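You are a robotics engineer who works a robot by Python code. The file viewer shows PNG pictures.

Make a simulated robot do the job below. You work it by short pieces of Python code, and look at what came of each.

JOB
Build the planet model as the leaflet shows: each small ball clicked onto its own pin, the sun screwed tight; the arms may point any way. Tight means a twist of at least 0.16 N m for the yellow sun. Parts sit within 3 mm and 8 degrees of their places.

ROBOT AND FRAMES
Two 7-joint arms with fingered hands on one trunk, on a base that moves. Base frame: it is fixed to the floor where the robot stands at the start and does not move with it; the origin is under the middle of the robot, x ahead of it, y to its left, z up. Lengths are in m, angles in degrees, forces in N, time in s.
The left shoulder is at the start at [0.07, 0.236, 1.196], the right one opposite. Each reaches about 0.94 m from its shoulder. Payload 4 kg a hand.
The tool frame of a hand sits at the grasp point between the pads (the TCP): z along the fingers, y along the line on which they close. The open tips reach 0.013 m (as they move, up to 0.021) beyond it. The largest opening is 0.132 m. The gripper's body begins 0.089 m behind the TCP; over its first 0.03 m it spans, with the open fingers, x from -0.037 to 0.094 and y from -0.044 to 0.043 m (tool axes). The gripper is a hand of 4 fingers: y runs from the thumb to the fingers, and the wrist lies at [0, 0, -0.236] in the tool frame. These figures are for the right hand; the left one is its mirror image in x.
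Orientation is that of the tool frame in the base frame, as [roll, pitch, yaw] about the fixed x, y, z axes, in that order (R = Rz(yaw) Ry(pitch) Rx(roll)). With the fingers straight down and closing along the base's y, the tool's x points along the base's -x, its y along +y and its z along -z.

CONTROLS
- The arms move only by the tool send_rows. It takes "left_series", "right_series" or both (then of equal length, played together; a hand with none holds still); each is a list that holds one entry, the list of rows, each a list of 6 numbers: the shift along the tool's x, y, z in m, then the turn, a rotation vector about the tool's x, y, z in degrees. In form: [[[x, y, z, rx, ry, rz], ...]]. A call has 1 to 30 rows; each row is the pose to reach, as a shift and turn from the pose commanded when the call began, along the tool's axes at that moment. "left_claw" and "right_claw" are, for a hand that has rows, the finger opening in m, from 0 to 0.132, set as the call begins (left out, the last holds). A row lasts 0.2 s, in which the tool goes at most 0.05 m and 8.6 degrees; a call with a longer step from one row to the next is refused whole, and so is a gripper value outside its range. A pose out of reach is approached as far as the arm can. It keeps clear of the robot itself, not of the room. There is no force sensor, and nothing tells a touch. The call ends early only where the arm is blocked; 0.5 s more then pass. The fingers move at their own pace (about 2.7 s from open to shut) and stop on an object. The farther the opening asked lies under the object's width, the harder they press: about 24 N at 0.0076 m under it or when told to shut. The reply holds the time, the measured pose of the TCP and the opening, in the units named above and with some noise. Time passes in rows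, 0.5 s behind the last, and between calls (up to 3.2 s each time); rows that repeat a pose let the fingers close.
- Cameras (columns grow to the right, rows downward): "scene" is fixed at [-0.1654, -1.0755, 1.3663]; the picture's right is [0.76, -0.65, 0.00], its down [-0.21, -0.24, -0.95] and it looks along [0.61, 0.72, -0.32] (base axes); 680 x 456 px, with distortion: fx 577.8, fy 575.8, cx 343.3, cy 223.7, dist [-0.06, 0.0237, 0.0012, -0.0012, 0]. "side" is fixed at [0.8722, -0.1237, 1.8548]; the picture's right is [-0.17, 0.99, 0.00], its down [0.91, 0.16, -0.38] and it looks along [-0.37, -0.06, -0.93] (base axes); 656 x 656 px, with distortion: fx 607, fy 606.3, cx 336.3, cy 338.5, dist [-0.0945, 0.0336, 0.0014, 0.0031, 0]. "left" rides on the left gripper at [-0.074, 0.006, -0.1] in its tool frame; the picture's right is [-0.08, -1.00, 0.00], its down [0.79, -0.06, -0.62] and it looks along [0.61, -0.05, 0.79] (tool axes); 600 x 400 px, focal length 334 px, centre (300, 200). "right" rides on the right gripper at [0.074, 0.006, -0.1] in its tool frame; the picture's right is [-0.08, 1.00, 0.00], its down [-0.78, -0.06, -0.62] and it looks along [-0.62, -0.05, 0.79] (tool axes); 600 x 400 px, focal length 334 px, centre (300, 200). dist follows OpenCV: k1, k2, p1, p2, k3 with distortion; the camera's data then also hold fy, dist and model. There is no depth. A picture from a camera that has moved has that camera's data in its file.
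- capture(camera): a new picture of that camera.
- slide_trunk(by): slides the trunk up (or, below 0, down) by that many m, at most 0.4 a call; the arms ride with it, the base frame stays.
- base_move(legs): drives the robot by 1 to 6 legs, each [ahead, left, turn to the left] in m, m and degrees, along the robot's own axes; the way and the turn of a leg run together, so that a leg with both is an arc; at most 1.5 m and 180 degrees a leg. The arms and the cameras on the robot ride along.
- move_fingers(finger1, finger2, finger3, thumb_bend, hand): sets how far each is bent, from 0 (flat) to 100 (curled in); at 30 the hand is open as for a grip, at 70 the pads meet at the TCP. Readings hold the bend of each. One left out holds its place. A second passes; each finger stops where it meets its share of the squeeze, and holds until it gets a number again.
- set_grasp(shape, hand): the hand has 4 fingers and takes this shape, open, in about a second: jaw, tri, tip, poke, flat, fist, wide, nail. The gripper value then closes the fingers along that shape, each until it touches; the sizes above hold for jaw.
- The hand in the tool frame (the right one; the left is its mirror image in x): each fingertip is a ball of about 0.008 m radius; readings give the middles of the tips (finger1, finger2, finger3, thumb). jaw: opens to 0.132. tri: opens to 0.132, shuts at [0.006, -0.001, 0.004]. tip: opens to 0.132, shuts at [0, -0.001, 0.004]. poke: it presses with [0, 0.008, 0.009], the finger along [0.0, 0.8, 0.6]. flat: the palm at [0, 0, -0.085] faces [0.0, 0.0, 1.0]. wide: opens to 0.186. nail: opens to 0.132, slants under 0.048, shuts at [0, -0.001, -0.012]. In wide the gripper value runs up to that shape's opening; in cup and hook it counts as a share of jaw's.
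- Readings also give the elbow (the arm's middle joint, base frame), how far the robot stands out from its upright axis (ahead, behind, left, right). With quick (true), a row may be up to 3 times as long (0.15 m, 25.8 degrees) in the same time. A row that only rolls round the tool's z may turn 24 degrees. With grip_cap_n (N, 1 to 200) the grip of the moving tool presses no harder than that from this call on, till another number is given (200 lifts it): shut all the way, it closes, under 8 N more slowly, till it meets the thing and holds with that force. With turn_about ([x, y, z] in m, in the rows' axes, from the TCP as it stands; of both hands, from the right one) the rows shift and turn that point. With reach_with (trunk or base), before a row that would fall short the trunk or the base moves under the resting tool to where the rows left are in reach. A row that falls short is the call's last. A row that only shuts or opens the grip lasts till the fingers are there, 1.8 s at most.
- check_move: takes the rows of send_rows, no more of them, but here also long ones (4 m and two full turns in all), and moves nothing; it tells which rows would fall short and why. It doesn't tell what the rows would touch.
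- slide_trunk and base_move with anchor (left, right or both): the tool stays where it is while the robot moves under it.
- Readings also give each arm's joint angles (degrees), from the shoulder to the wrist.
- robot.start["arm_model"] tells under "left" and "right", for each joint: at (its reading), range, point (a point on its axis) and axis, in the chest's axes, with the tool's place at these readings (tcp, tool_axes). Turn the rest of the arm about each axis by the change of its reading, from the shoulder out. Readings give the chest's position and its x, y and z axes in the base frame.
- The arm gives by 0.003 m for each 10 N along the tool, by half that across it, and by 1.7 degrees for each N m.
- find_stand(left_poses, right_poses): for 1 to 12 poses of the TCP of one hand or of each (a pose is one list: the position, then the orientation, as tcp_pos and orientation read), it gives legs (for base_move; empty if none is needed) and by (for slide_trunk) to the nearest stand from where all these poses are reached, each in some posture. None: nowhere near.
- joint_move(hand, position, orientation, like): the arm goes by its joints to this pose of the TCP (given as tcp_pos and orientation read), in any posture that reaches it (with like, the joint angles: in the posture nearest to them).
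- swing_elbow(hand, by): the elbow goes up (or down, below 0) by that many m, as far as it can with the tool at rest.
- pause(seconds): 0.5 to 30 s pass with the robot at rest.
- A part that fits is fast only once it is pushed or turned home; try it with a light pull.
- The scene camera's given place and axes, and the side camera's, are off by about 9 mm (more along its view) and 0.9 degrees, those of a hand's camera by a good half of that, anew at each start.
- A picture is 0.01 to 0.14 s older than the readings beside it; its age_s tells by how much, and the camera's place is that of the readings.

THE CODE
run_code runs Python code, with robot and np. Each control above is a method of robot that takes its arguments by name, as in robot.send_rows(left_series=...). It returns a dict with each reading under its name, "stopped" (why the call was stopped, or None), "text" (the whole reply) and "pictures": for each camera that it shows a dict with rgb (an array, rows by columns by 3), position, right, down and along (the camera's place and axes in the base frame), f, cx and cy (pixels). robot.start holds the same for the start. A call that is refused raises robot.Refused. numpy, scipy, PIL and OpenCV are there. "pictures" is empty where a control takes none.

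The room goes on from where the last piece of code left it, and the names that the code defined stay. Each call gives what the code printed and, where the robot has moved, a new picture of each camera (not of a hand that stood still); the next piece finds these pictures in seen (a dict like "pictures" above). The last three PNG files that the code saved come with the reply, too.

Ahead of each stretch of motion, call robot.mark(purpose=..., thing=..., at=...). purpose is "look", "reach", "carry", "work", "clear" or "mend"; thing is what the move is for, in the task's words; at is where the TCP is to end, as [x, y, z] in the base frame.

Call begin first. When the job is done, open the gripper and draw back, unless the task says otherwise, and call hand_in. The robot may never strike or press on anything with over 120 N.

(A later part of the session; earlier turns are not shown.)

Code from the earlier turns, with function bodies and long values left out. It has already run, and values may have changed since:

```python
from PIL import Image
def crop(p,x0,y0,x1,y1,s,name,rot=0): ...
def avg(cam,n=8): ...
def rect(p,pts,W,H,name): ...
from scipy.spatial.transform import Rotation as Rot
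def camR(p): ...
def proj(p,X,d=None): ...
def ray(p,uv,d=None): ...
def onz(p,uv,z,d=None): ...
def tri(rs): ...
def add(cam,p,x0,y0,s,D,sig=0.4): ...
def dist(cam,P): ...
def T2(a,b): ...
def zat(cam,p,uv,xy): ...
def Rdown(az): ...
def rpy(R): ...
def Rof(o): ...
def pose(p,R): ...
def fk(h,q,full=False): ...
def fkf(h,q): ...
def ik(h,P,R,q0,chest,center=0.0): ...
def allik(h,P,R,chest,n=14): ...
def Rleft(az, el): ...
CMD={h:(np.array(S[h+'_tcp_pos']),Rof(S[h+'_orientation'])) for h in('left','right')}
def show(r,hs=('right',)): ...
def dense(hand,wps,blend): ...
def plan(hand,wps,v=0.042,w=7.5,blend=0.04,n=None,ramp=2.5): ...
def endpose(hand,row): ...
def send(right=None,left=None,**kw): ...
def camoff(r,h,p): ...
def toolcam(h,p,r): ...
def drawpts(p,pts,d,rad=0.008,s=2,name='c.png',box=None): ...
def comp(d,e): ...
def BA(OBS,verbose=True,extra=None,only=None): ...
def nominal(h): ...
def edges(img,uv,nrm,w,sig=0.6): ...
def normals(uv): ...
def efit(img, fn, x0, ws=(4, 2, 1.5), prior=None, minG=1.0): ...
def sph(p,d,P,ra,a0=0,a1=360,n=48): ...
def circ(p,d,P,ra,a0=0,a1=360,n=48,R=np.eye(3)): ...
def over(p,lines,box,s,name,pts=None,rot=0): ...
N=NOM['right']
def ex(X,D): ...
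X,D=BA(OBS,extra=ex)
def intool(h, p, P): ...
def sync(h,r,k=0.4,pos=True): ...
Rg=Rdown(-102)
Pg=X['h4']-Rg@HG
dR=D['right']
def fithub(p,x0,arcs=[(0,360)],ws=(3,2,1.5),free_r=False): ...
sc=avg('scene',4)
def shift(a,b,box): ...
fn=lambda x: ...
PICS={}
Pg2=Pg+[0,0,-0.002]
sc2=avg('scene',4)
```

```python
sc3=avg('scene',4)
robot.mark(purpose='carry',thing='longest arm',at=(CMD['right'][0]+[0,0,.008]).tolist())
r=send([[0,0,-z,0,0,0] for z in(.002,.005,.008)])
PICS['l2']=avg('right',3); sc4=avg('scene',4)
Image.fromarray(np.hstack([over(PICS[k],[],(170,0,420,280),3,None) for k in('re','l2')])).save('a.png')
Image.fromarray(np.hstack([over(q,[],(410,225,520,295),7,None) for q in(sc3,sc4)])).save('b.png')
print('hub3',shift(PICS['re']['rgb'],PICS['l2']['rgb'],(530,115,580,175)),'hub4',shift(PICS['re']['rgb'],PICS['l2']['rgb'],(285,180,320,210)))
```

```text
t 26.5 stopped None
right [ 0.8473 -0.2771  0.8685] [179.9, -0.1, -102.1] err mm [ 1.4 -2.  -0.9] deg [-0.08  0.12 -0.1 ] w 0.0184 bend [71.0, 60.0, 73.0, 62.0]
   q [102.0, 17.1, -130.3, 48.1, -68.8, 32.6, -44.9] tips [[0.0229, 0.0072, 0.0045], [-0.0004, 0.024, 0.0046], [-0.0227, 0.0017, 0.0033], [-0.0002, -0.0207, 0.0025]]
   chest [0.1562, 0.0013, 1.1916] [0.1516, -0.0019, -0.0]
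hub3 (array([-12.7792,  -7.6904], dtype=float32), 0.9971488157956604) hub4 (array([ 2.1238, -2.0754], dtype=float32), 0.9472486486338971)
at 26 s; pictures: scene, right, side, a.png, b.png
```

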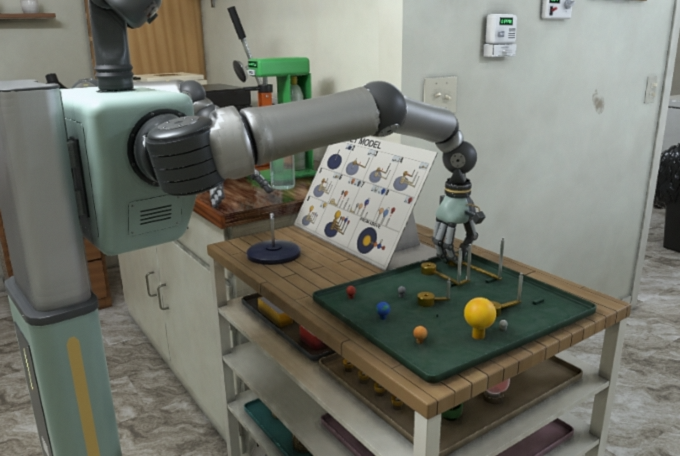

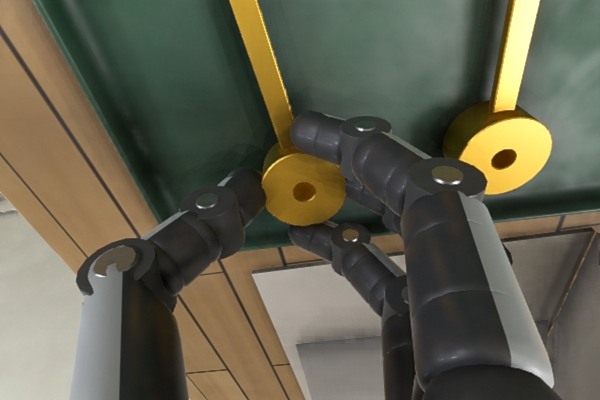

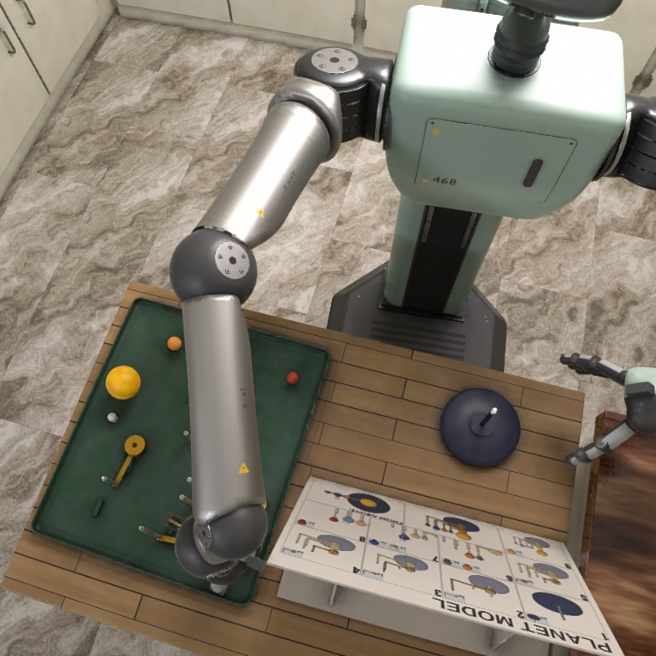

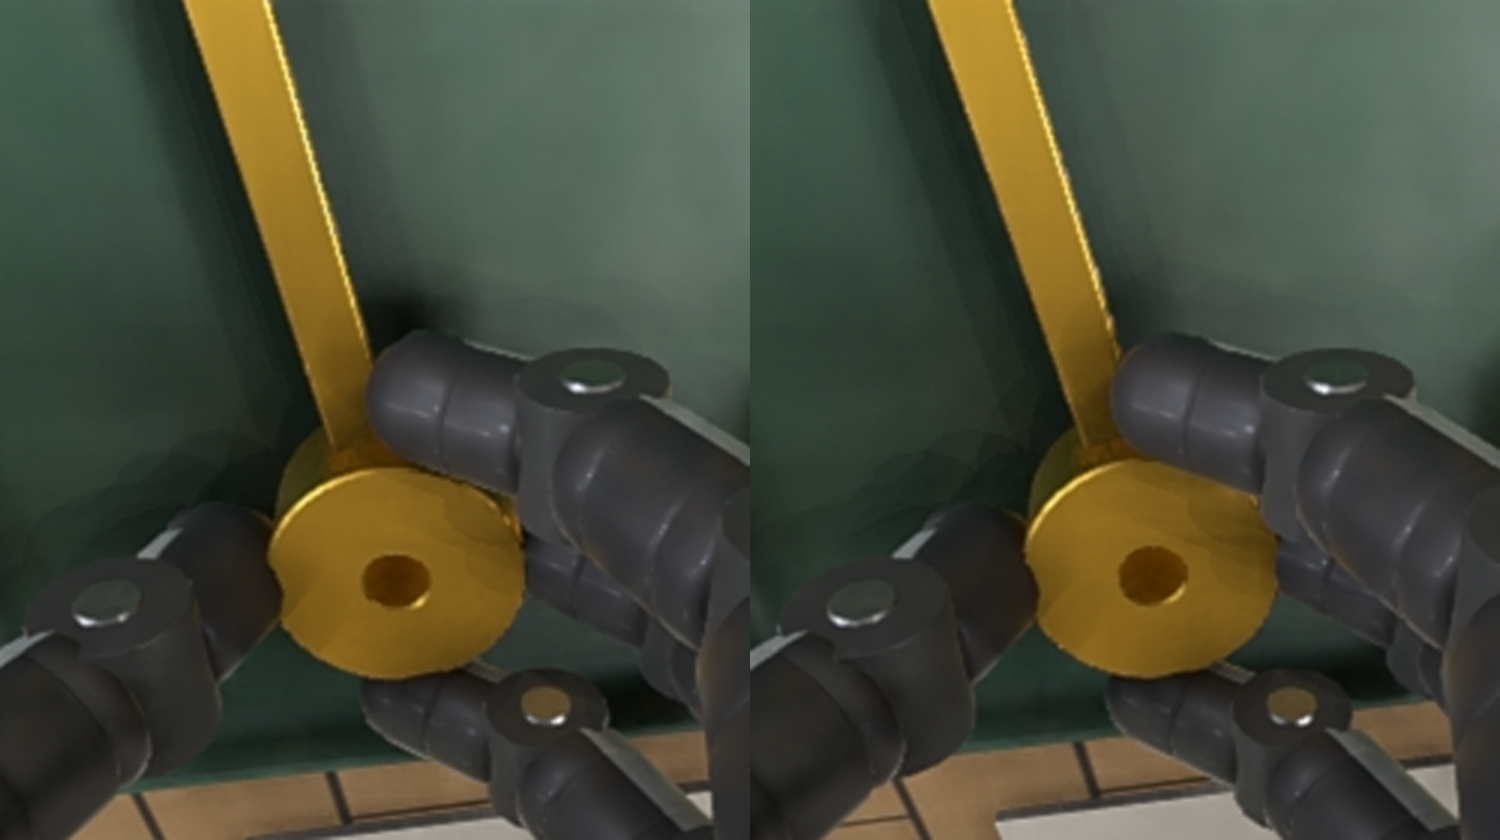

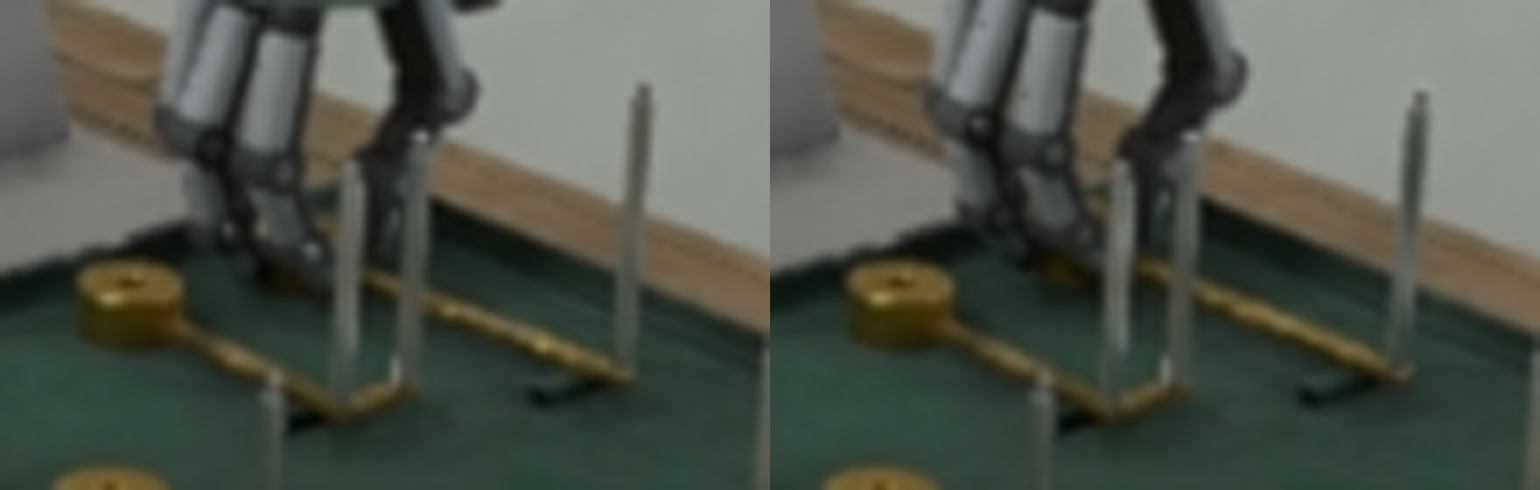

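```python
robot.mark(purpose='mend',thing='longest arm',at=(CMD['right'][0]+[0,0,-.007]).tolist())
r=send([[0,0,z,0,0,0] for z in(.003,.006,.007)])
r=send([[0.]*6],right_claw=0.052)
PICS['o2']=avg('right',3)
x,e,res,L=fithub(PICS['o2'],onz(N,(303,195),-0.001,dR)); print(x,res,proj(N,x,dR))
over(PICS['o2'],L,(170,0,450,280),4,'a.png')
```

```text
t 27.5 stopped None
right [ 0.8471 -0.276   0.8647] [180.0, -0.2, -102.1] err mm [ 1.2 -0.9  2.3] deg [-0.2   0.04 -0.1 ] w 0.0176 bend [71.0, 60.0, 73.0, 62.0]
   q [101.4, 17.0, -130.2, 47.8, -68.4, 32.2, -44.7] tips [[0.0229, 0.0072, 0.0045], [-0.0004, 0.024, 0.0046], [-0.0237, 0.0018, 0.0037], [-0.0002, -0.0207, 0.0025]]
   chest [0.1559, 0.0014, 1.1916] [0.1516, -0.0019, -0.0]
t 29.6 stopped None
right [ 0.8465 -0.2755  0.8628] [180.0, -0.1, -102.1] err mm [ 0.6 -0.4  0.4] deg [-0.1   0.02 -0.1 ] w 0.0524 bend [54.0, 53.0, 54.0, 54.0]
   q [101.4, 17.1, -130.2, 47.9, -68.3, 32.2, -44.8] tips [[0.0233, 0.0342, 0.0049], [0.0003, 0.0347, 0.0049], [-0.0229, 0.0343, 0.005], [-0.0003, -0.0358, 0.0039]]
   chest [0.1561, 0.0013, 1.1916] [0.1516, -0.0019, -0.0]
[-0.0005  0.0035  0.0018] 0.1713239371928011 [[306.8571 191.7283]]
at 30 s; pictures: scene, right, side, a.png
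```

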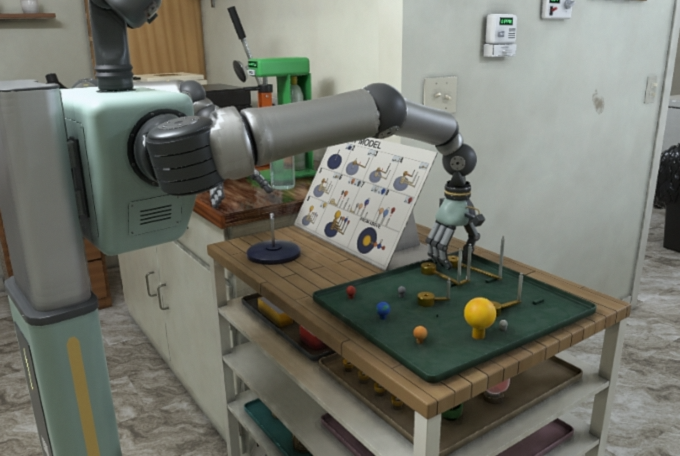

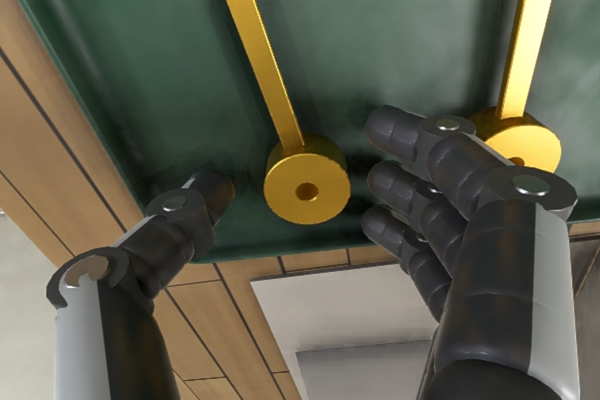

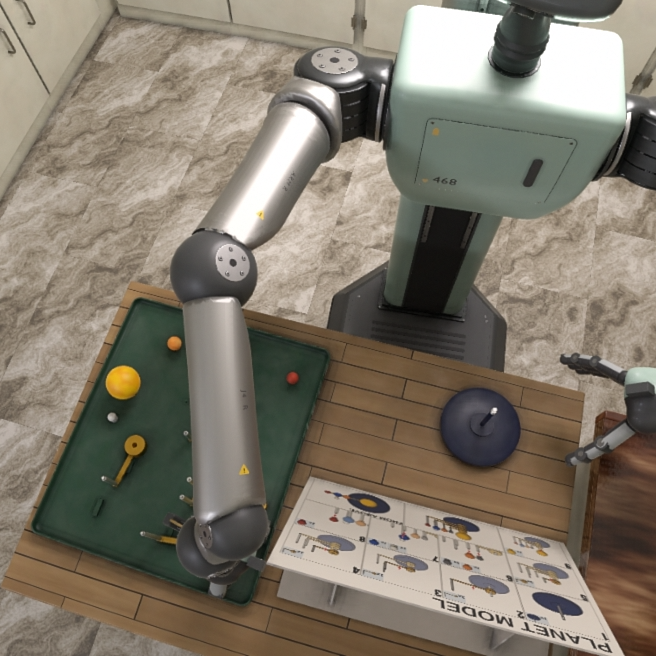

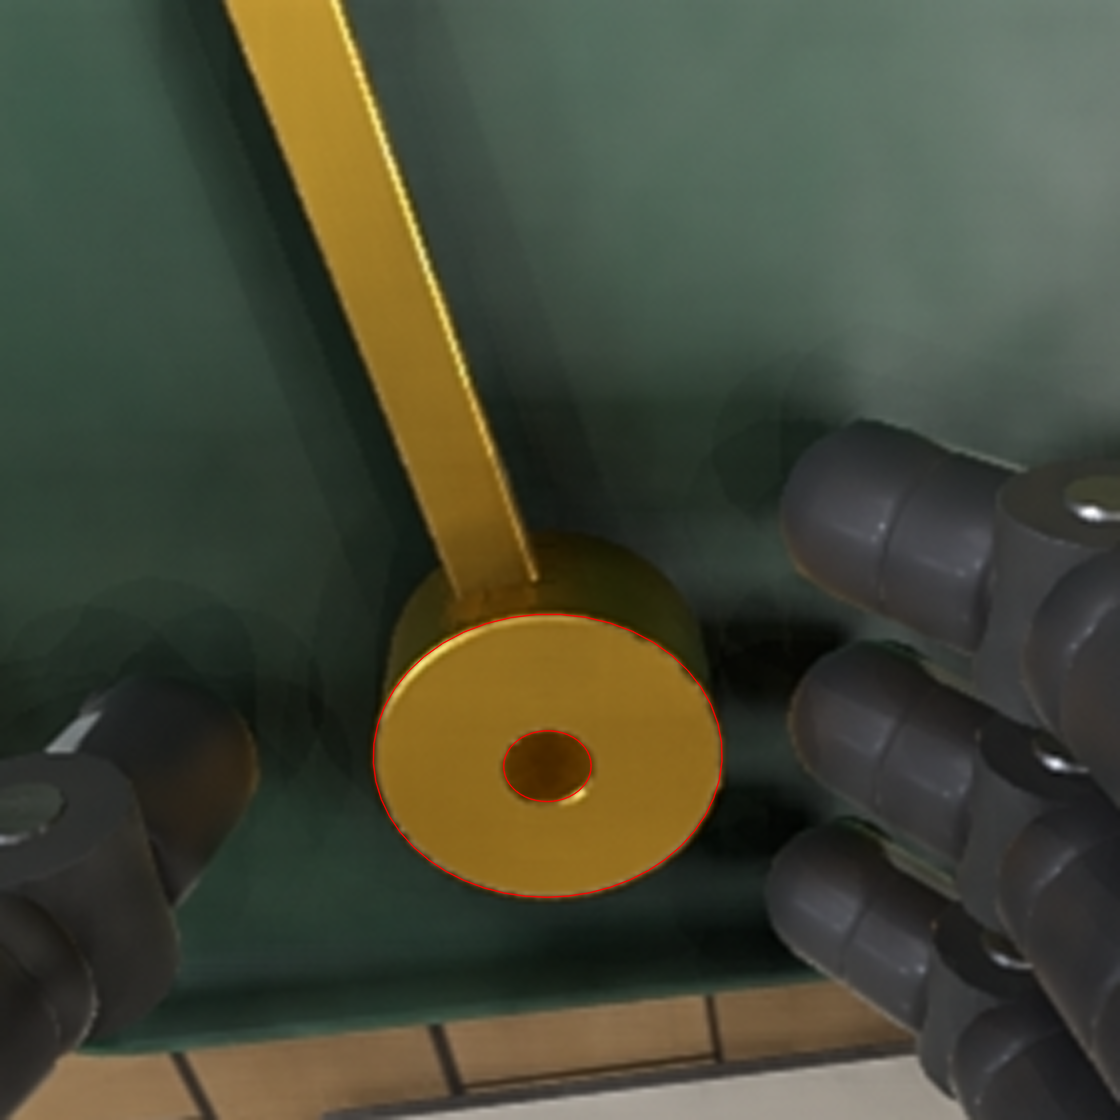

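```python
robot.mark(purpose='mend',thing='longest arm',at=endpose('right',[.0095,.004,.001,0,0,0])[0].tolist())
r=send([[.004,.002,0,0,0,0],[.0095,.004,.001,0,0,0]])
r=send([[0.]*6]*7,right_claw=0.012,grip_cap_n=15)
PICS['s3']=avg('right',3); sc3=avg('scene',4)
robot.mark(purpose='carry',thing='longest arm',at=(CMD['right'][0]+[0,0,.012]).tolist())
r=send([[0,0,-z,0,0,0] for z in(.003,.008,.012)])
PICS['l3']=avg('right',3); sc4=avg('scene',4)
Image.fromarray(np.hstack([over(PICS[k],[],(170,0,420,280),3,None) for k in('s3','l3')])).save('a.png')
Image.fromarray(np.hstack([over(q,[],(410,225,520,295),7,None) for q in(sc3,sc4)])).save('b.png')
```

```text
t 30.4 stopped None
right [ 0.8413 -0.2846  0.8619] [180.0, -0.1, -102.1] err mm [ 1.3 -1.   0.5] deg [-0.1   0.02 -0.1 ] w 0.0522 bend [54.0, 54.0, 54.0, 54.0]
   q [101.9, 19.4, -129.4, 50.9, -68.2, 30.5, -44.4] tips [[0.0233, 0.0342, 0.0049], [0.0001, 0.0342, 0.0047], [-0.0229, 0.0343, 0.005], [-0.0003, -0.0358, 0.0039]]
   chest [0.1559, 0.0011, 1.1916] [0.1516, -0.0019, -0.0]
t 33.2 stopped None
right [ 0.8412 -0.2846  0.8615] [179.9, -0.1, -102.1] err mm [ 1.2 -1.   0.1] deg [-0.08  0.12 -0.1 ] w 0.0246 bend [66.0, 62.0, 63.0, 63.0]
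   q [101.9, 19.3, -129.4, 50.8, -68.2, 30.6, -44.5] tips [[0.0226, 0.0167, 0.0041], [0.0, 0.0219, 0.0055], [-0.0228, 0.019, 0.0037], [-0.0006, -0.02, 0.0027]]
   chest [0.1561, 0.0012, 1.1916] [0.1516, -0.0019, -0.0]
t 34.3 stopped None
right [ 0.841  -0.2846  0.8734] [180.0, 0.0, -102.1] err mm [ 1. -1.  0.] deg [ 0.   0.  -0.1] w 0.0236 bend [67.0, 62.0, 63.0, 63.0]
   q [103.1, 19.5, -129.3, 51.3, -69.2, 31.0, -44.7] tips [[0.0231, 0.0149, 0.0029], [0.0, 0.0212, 0.0054], [-0.0228, 0.019, 0.0037], [-0.0006, -0.02, 0.0027]]
   chest [0.1562, 0.0012, 1.1916] [0.1516, -0.0019, -0.0]
at 34 s; pictures: scene, right, side, a.png, b.png
```

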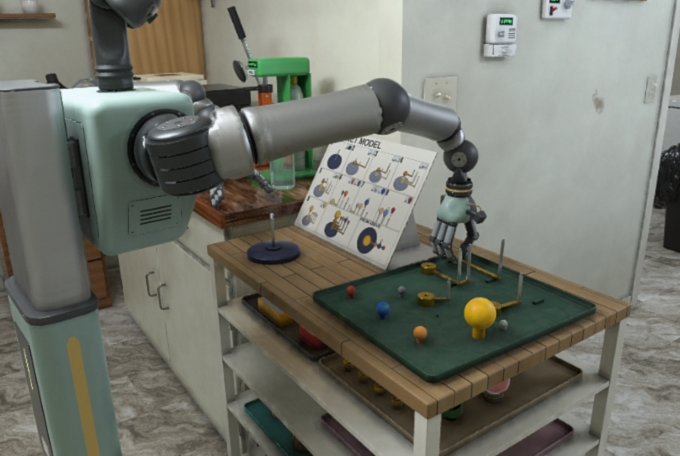

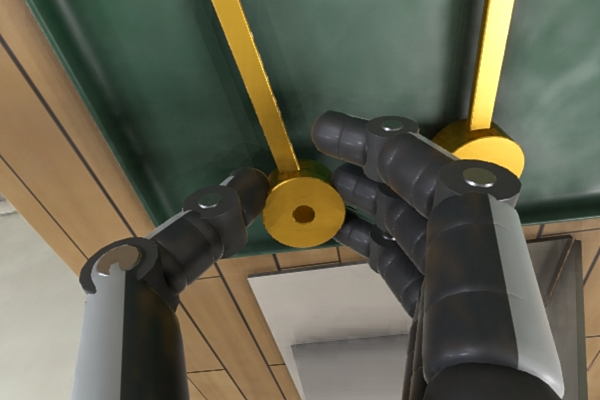

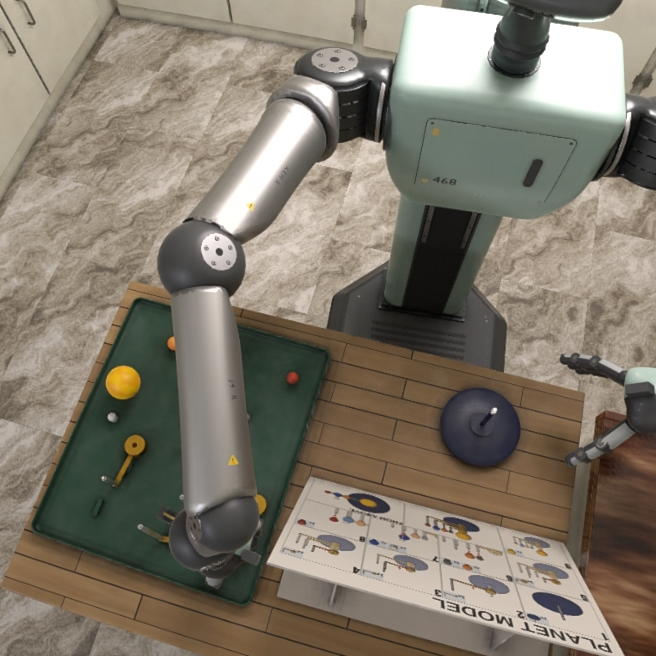

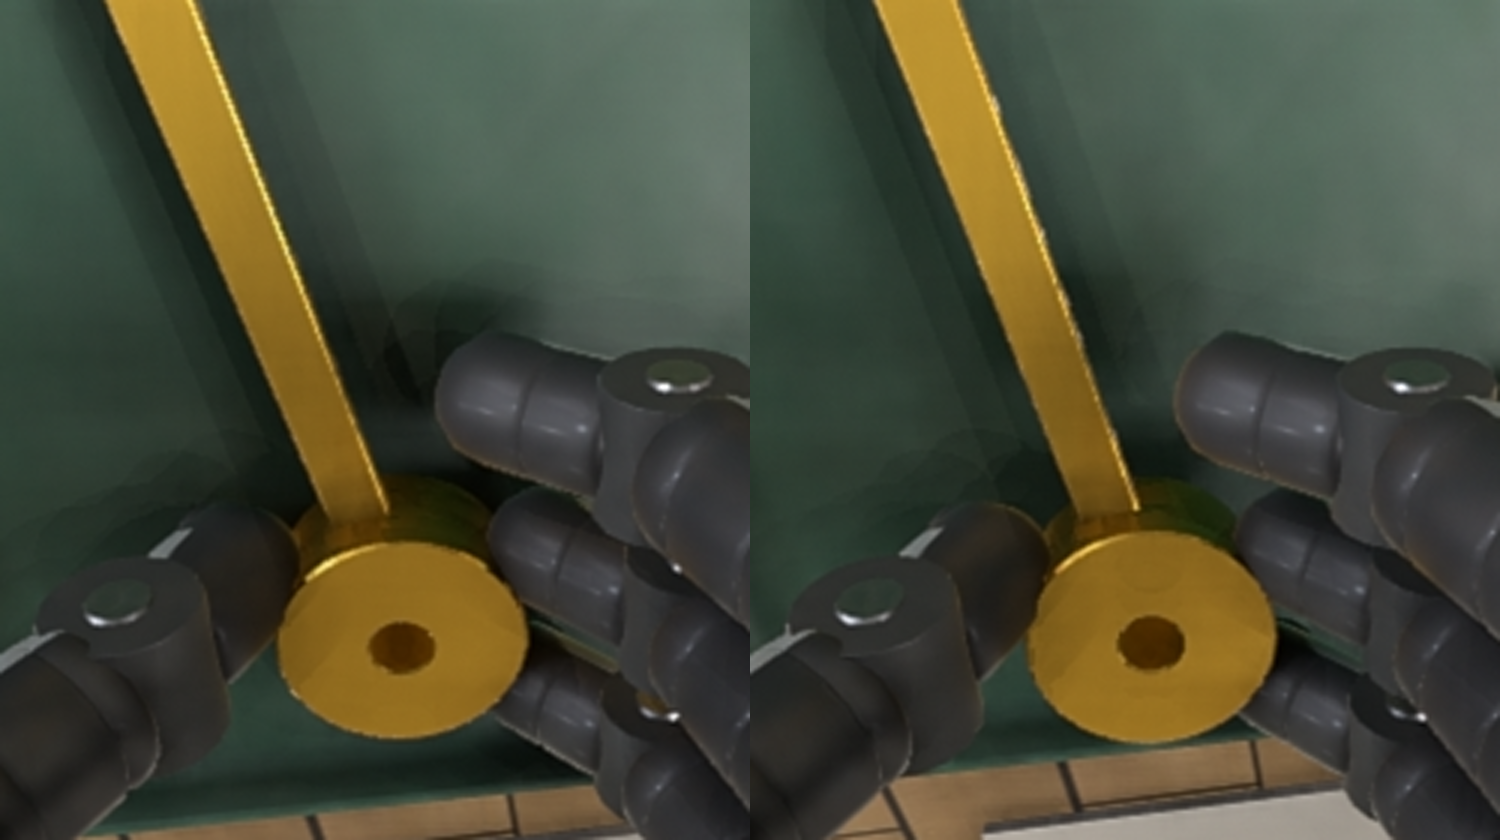

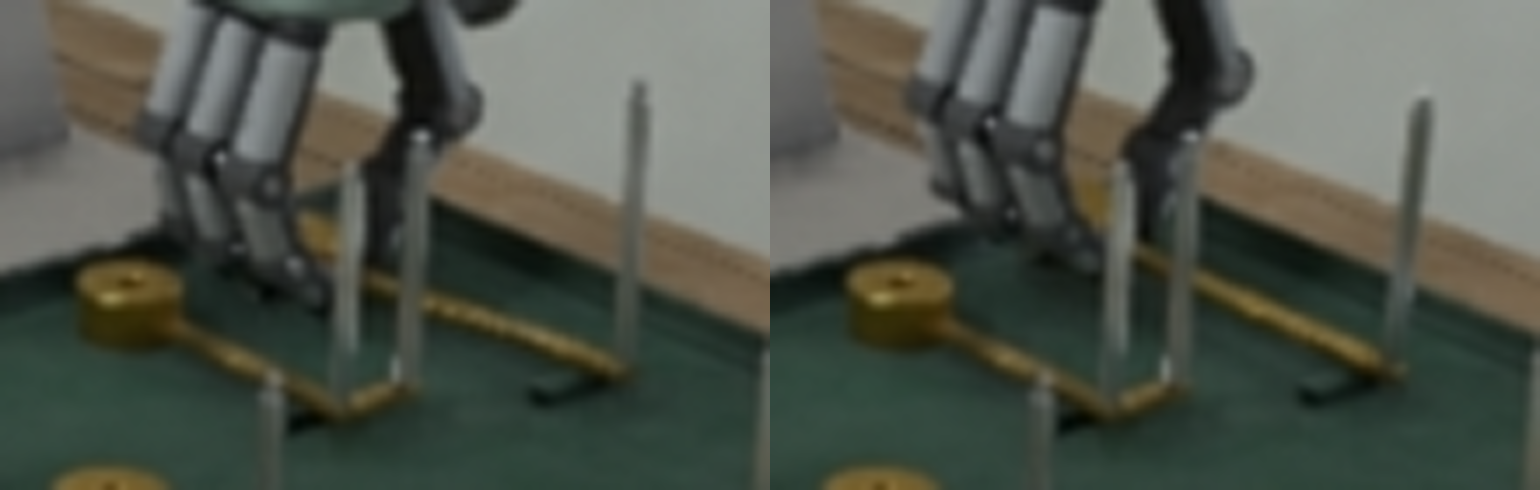

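```python
robot.mark(purpose='mend',thing='longest arm',at=(CMD['right'][0]+[0,0,-.0115]).tolist())
r=send([[0,0,z,0,0,0] for z in(.004,.009,.0115,.0115,.0115,.0115,.0115)],grip_cap_n=200)
PICS['s4']=avg('right',3); sc3=avg('scene',4)
robot.mark(purpose='carry',thing='longest arm',at=(CMD['right'][0]+[0,0,.012]).tolist())
r=send([[0,0,-z,0,0,0] for z in(.003,.008,.012)])
PICS['l4']=avg('right',3); sc4=avg('scene',4)
Image.fromarray(np.hstack([over(PICS[k],[],(170,0,420,280),3,None) for k in('s4','l4')])).save('a.png')
Image.fromarray(np.hstack([over(q,[],(410,225,520,295),7,None) for q in(sc3,sc4)])).save('b.png')
```

```text
t 35.8 stopped None
right [ 0.8404 -0.2851  0.8618] [180.0, -0.2, -102.1] err mm [ 0.4 -1.5 -0.1] deg [-0.2   0.04 -0.1 ] w 0.0215 bend [71.0, 62.0, 63.0, 64.0]
   q [101.9, 19.3, -129.3, 50.8, -68.4, 30.5, -44.6] tips [[0.0233, 0.0078, 0.001], [0.0, 0.0212, 0.0054], [-0.0231, 0.0198, 0.0053], [-0.0006, -0.0175, 0.0028]]
   chest [0.1562, 0.0012, 1.1916] [0.1516, -0.0019, -0.0]
t 36.9 stopped None
right [ 0.84   -0.2838  0.8754] [180.0, 0.0, -102.1] err mm [ 0.  -0.2  1.5] deg [ 0.   0.  -0.1] w 0.0217 bend [71.0, 62.0, 63.0, 64.0]
   q [103.2, 19.5, -129.2, 51.1, -69.4, 31.1, -44.9] tips [[0.0233, 0.0078, 0.001], [-0.0009, 0.0215, 0.0066], [-0.0231, 0.0198, 0.0053], [-0.0006, -0.0175, 0.0028]]
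   chest [0.1562, 0.0012, 1.1916] [0.1516, -0.0019, -0.0]
at 37 s; pictures: scene, side, a.png, b.png
```

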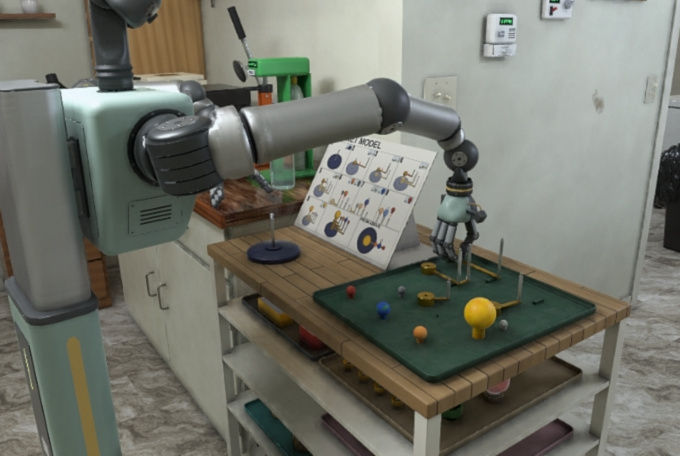

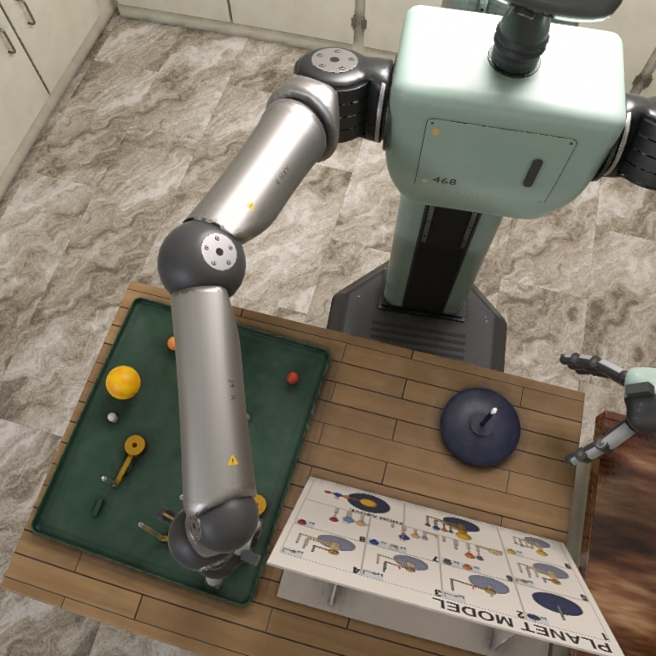

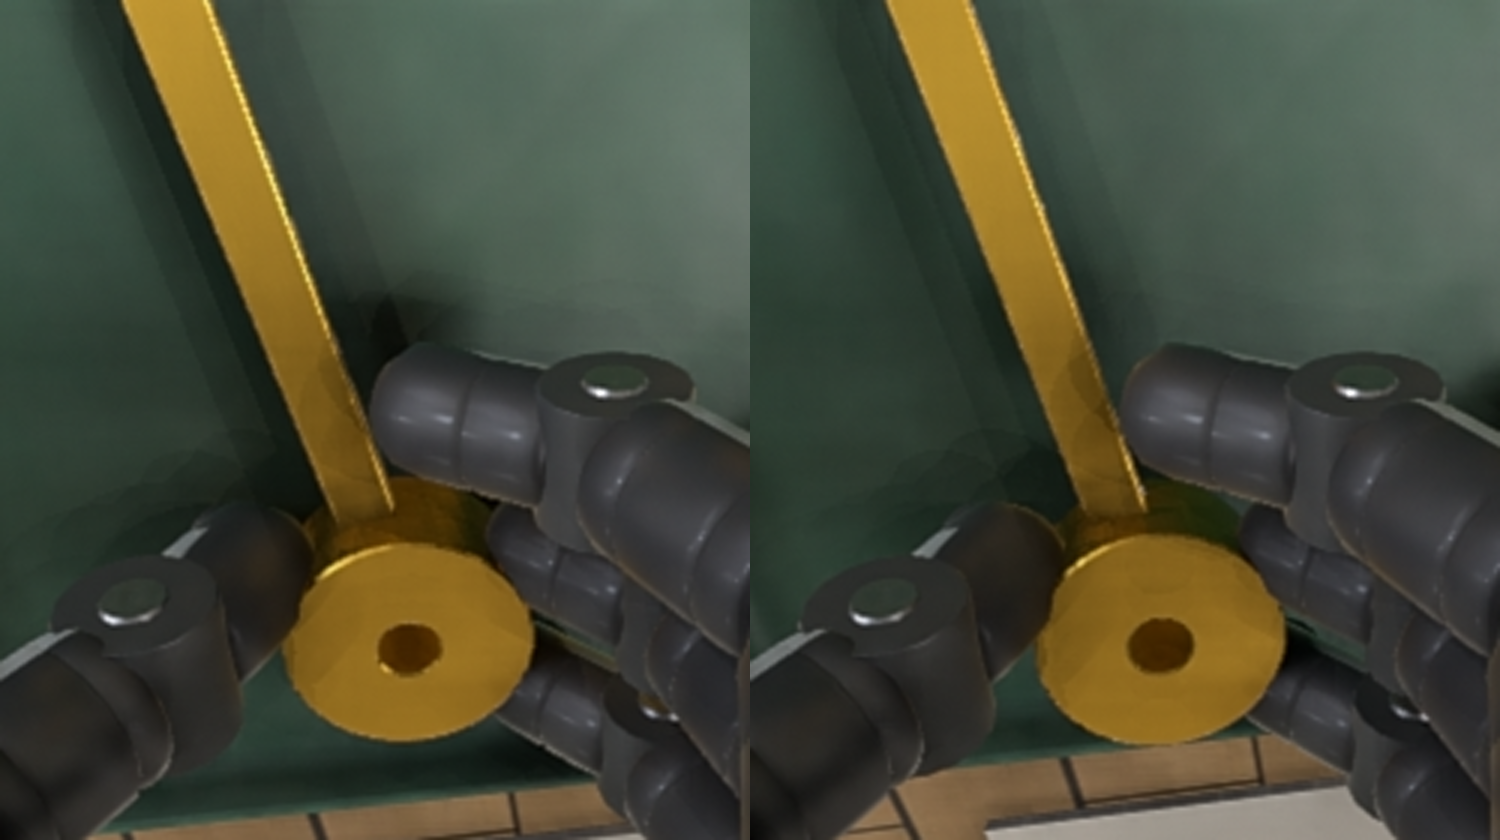

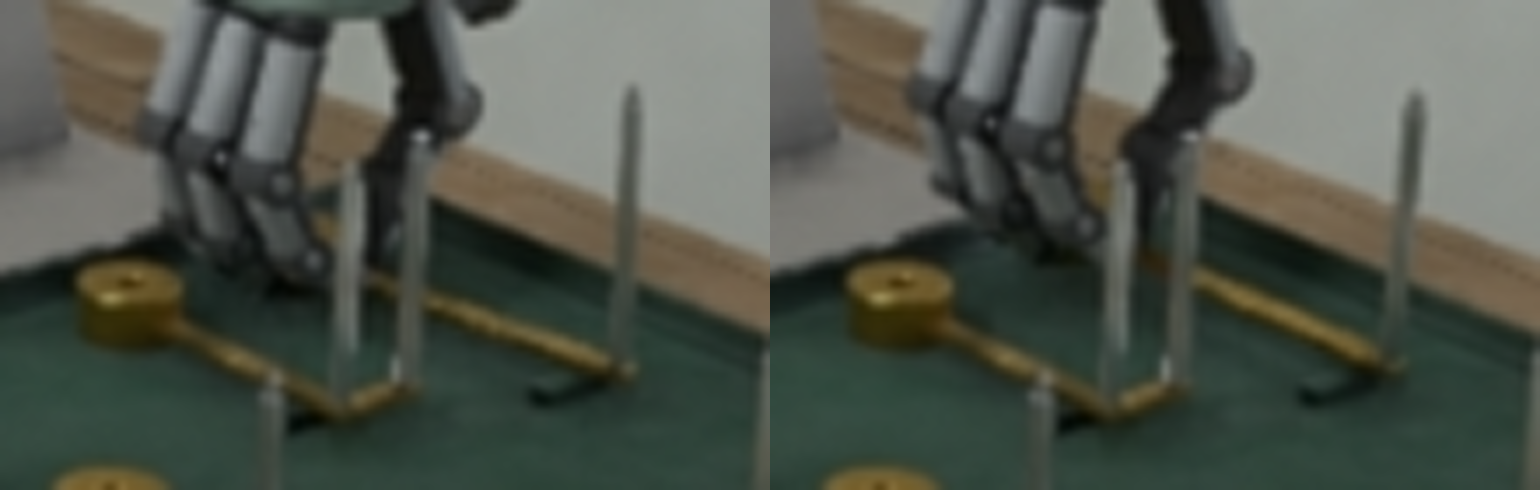

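```python
robot.mark(purpose='carry',thing='longest arm',at=(CMD['right'][0]+[0,0,.012]).tolist())
r=send([[0,0,-z,0,0,0] for z in(.003,.008,.012)])
PICS['l5']=avg('right',3); sc5=avg('scene',4)
Image.fromarray(np.hstack([over(PICS[k],[],(170,0,420,280),3,None) for k in('l4','l5')])).save('a.png')
Image.fromarray(np.hstack([over(q,[],(410,215,520,295),7,None) for q in(sc4,sc5)])).save('b.png')
print(shift(PICS['l4']['rgb'],PICS['l5']['rgb'],(290,200,325,230)))
```

```text
t 37.8 stopped None
right [ 0.8409 -0.2832  0.886 ] [180.0, 0.0, -102.1] err mm [0.9 0.4 0.1] deg [ 0.   0.  -0.1] w 0.0208 bend [71.0, 62.0, 63.0, 64.0]
   q [104.3, 19.4, -129.2, 51.3, -70.3, 31.6, -45.2] tips [[0.0233, 0.0078, 0.001], [-0.0009, 0.0215, 0.0066], [-0.0236, 0.0193, 0.0043], [-0.0002, -0.0188, 0.0031]]
   chest [0.1562, 0.0012, 1.1916] [0.1516, -0.0019, -0.0]
(array([-1.288, -0.314], dtype=float32), 0.9671926577110882)
at 38 s; pictures: scene, right, side, a.png, b.png
```

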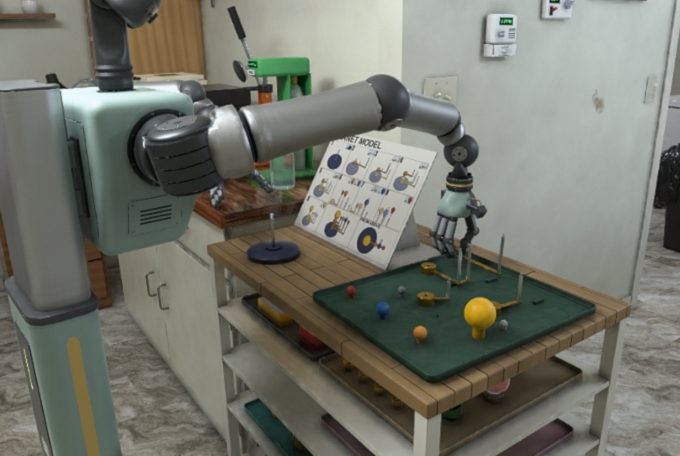

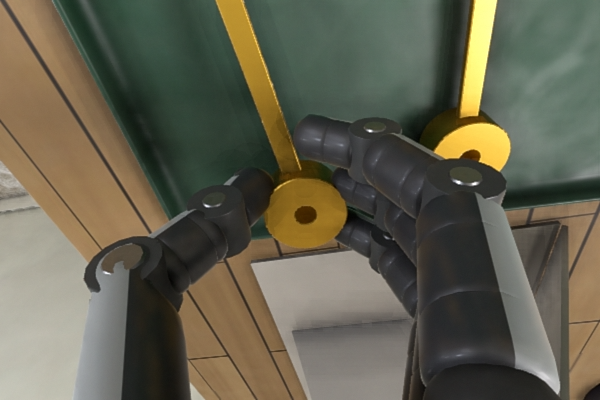

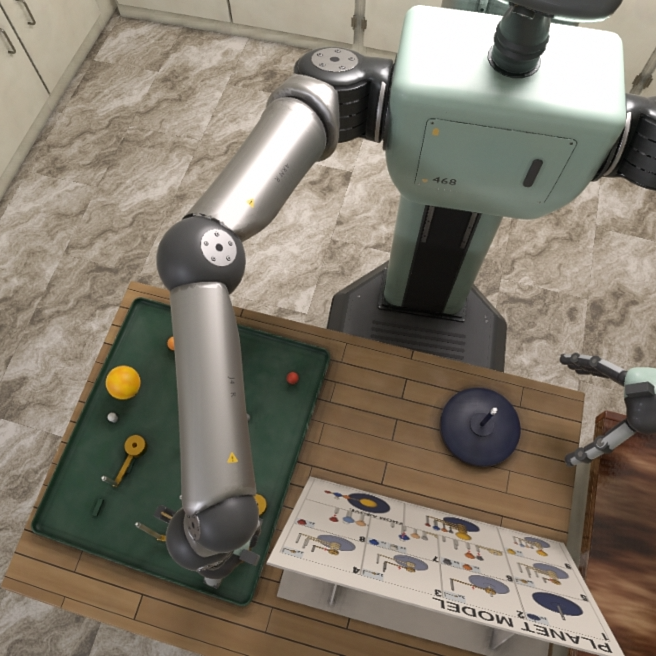

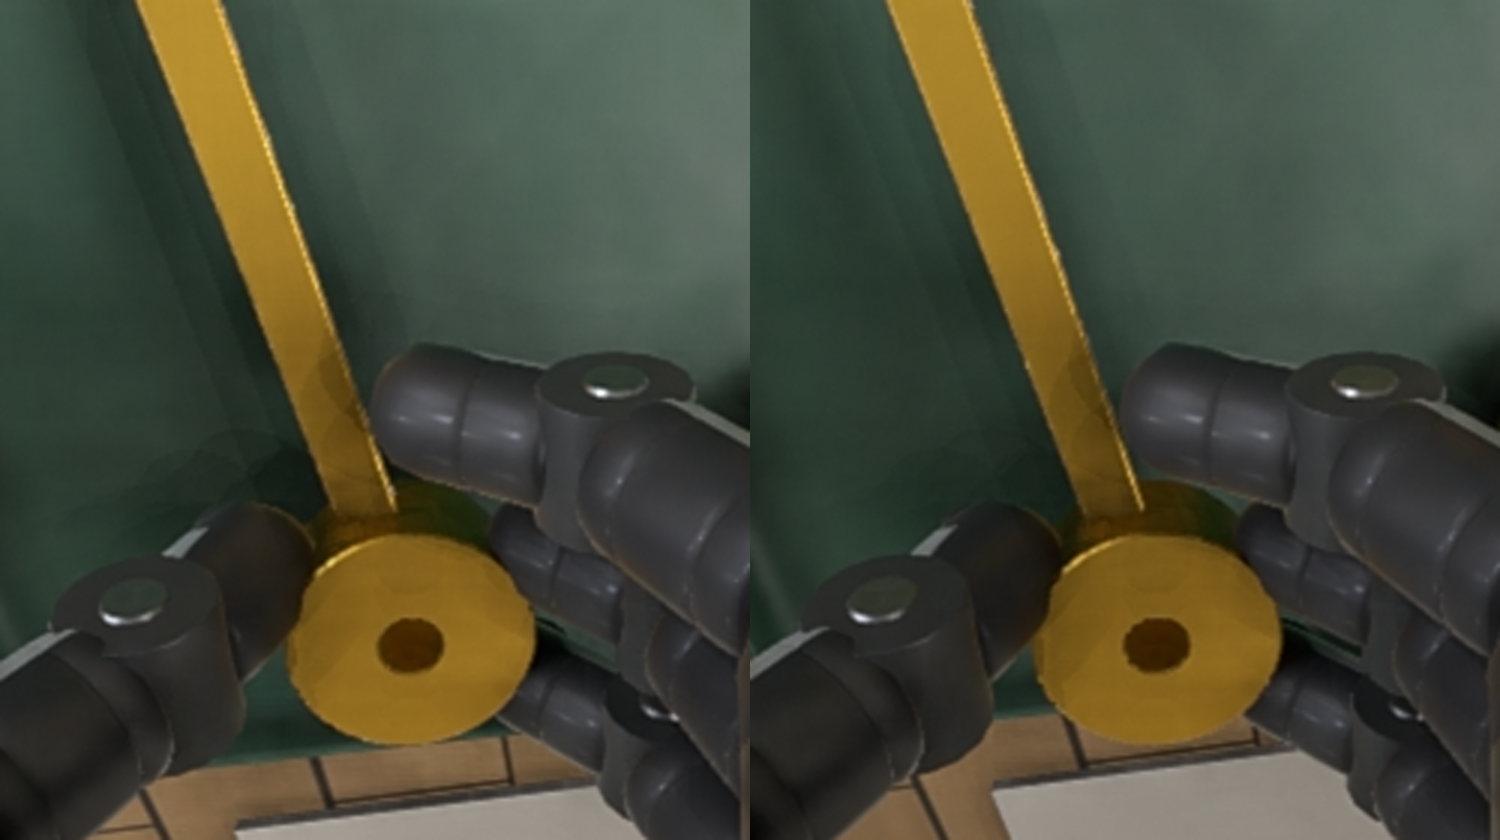

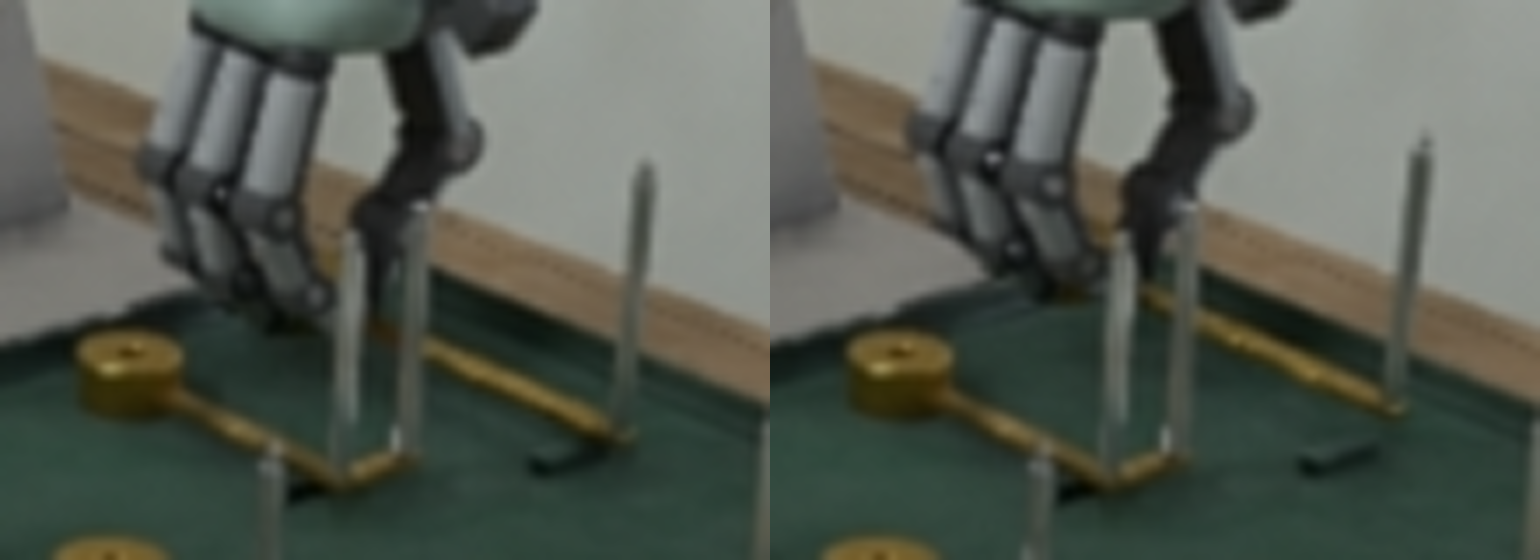

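```python
sd5=avg('side',4)
a=over(sd5,[],(125,505,195,560),14,None); b=over(sc5,[],(470,225,520,280),14,None)
Image.fromarray(np.hstack([a,b])).save('a.png')
```

```text
at 38 s; pictures: a.png
```

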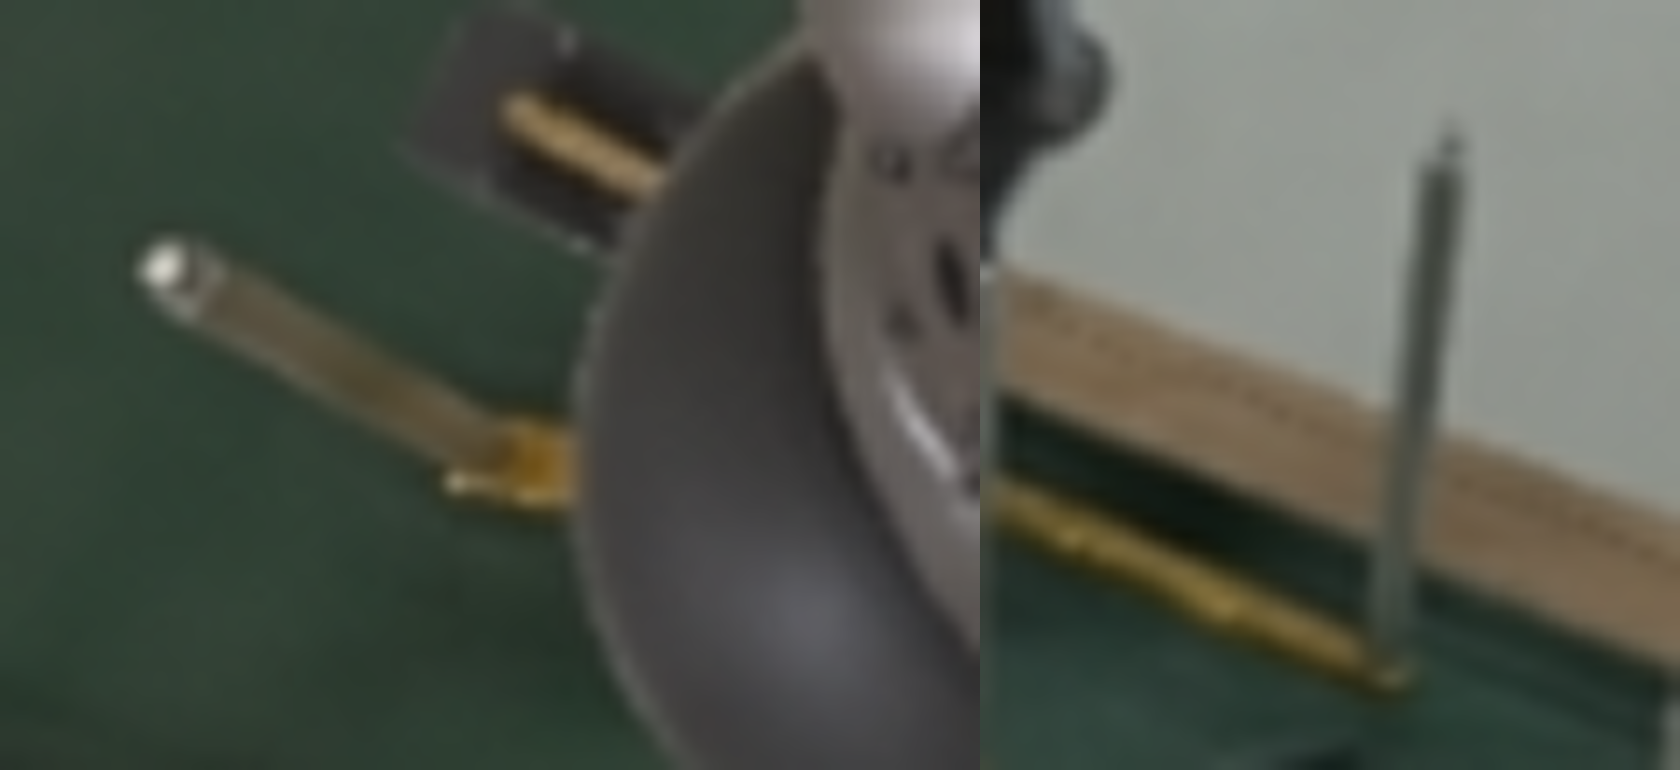

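```python
top=T2((470+(1450-980)/14,225+125/14),(125+160/14,505+266/14)); bot=T2((470+(1388-980)/14,225+660/14),(125+482/14,505+452/14))
ax=(top-bot)/np.linalg.norm(top-bot); print(top,bot,ax,np.degrees(np.arcsin(ax[:2])),np.linalg.norm(top-bot))
p0,R0=CMD['right']; HT=np.array([-0.0085,0.003,-0.001]); hub=p0+R0@HT
d=bot-hub; print(hub,d,np.degrees(np.arctan2(d[1],d[0])),np.degrees(np.arctan2(d[2]+0.007,np.hypot(*d[:2]))))
print('axis in tool',R0.T@ax)
```

```text
[ 0.8345 -0.4133  0.9603] [ 0.844  -0.4029  0.8663] [-0.1003 -0.1089  0.989 ] [-5.7576 -6.2493] 0.09506904898527405
[ 0.8388 -0.2747  0.8869] [ 0.0052 -0.1283 -0.0206] -87.66479338675123 -6.047041560526901
axis in tool [ 0.1273  0.0755 -0.989 ]
at 38 s; pictures: none, as the robot has not moved
```

```python
def level(a_t,rod_t,rod_az):
    a=np.array(a_t,float); a/=np.linalg.norm(a); x=np.array(rod_t,float); x-=a*(a@x); x/=np.linalg.norm(x)
    A=np.array([x,np.cross(a,x),a]).T; th=np.radians(rod_az)
    B=np.array([[np.cos(th),np.sin(th),0],[-np.sin(th),np.cos(th),0],[0,0,1]]).T
    return B@A.T
a_t=R0.T@ax; rod_t=R0.T@d
Rp=level(a_t,rod_t,-90); print(rpy(Rp))
POST=X['ptop'].copy()
Ph=POST+[0,0,0.018+0.014]-Rp@HT
Rm=R0@Rot.from_rotvec(0.3*Rot.from_matrix(R0.T@Rp).as_rotvec()).as_matrix()
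rows=plan('right',[(np.array([0.835,-0.30,1.0]),R0),(np.array([0.655,-0.28,1.015]),Rm),(Ph+[0,-0.02,0.02],Rp),(Ph,Rp)],v=0.038,blend=[.04,.08,.03],ramp=3)
print(len(rows),robot.check_move(right_series=[rows])['text'])
robot.mark(purpose='carry',thing='longest arm',at=Ph.tolist())
r=send(rows)
H={c:avg(c,4) for c in('right','left','scene','side')}
crop(H['left'],220,60,420,400,4,'a.png',2)
crop(H['right'],200,90,420,290,5,'b.png')
```

```text
[ 175.6347   -7.3156 -103.4165]
20 every row is in reach
right fingertips at the last pose, as now bent (base frame): [[0.565, 0.05, 0.981], [0.557, 0.075, 0.974], [0.565, 0.097, 0.972], [0.596, 0.065, 0.974]]
t 42.3 stopped None
right [0.5778 0.0702 0.9788] [175.9, -7.5, -103.8] err mm [ 1.5 -0.2 -0.2] deg [-0.24 -0.21 -0.35] w 0.0208 bend [71.0, 63.0, 64.0, 64.0]
   q [123.0, -6.1, -110.6, 93.7, -69.7, 37.7, 21.6] tips [[0.0233, 0.0078, 0.001], [0.0, 0.0198, 0.0044], [-0.0236, 0.0193, 0.0043], [-0.0002, -0.0188, 0.0031]]
   chest [0.1549, 0.0016, 1.1952] [0.1516, -0.0019, -0.0]
at 42 s; pictures: scene, right, side, a.png, b.png
```

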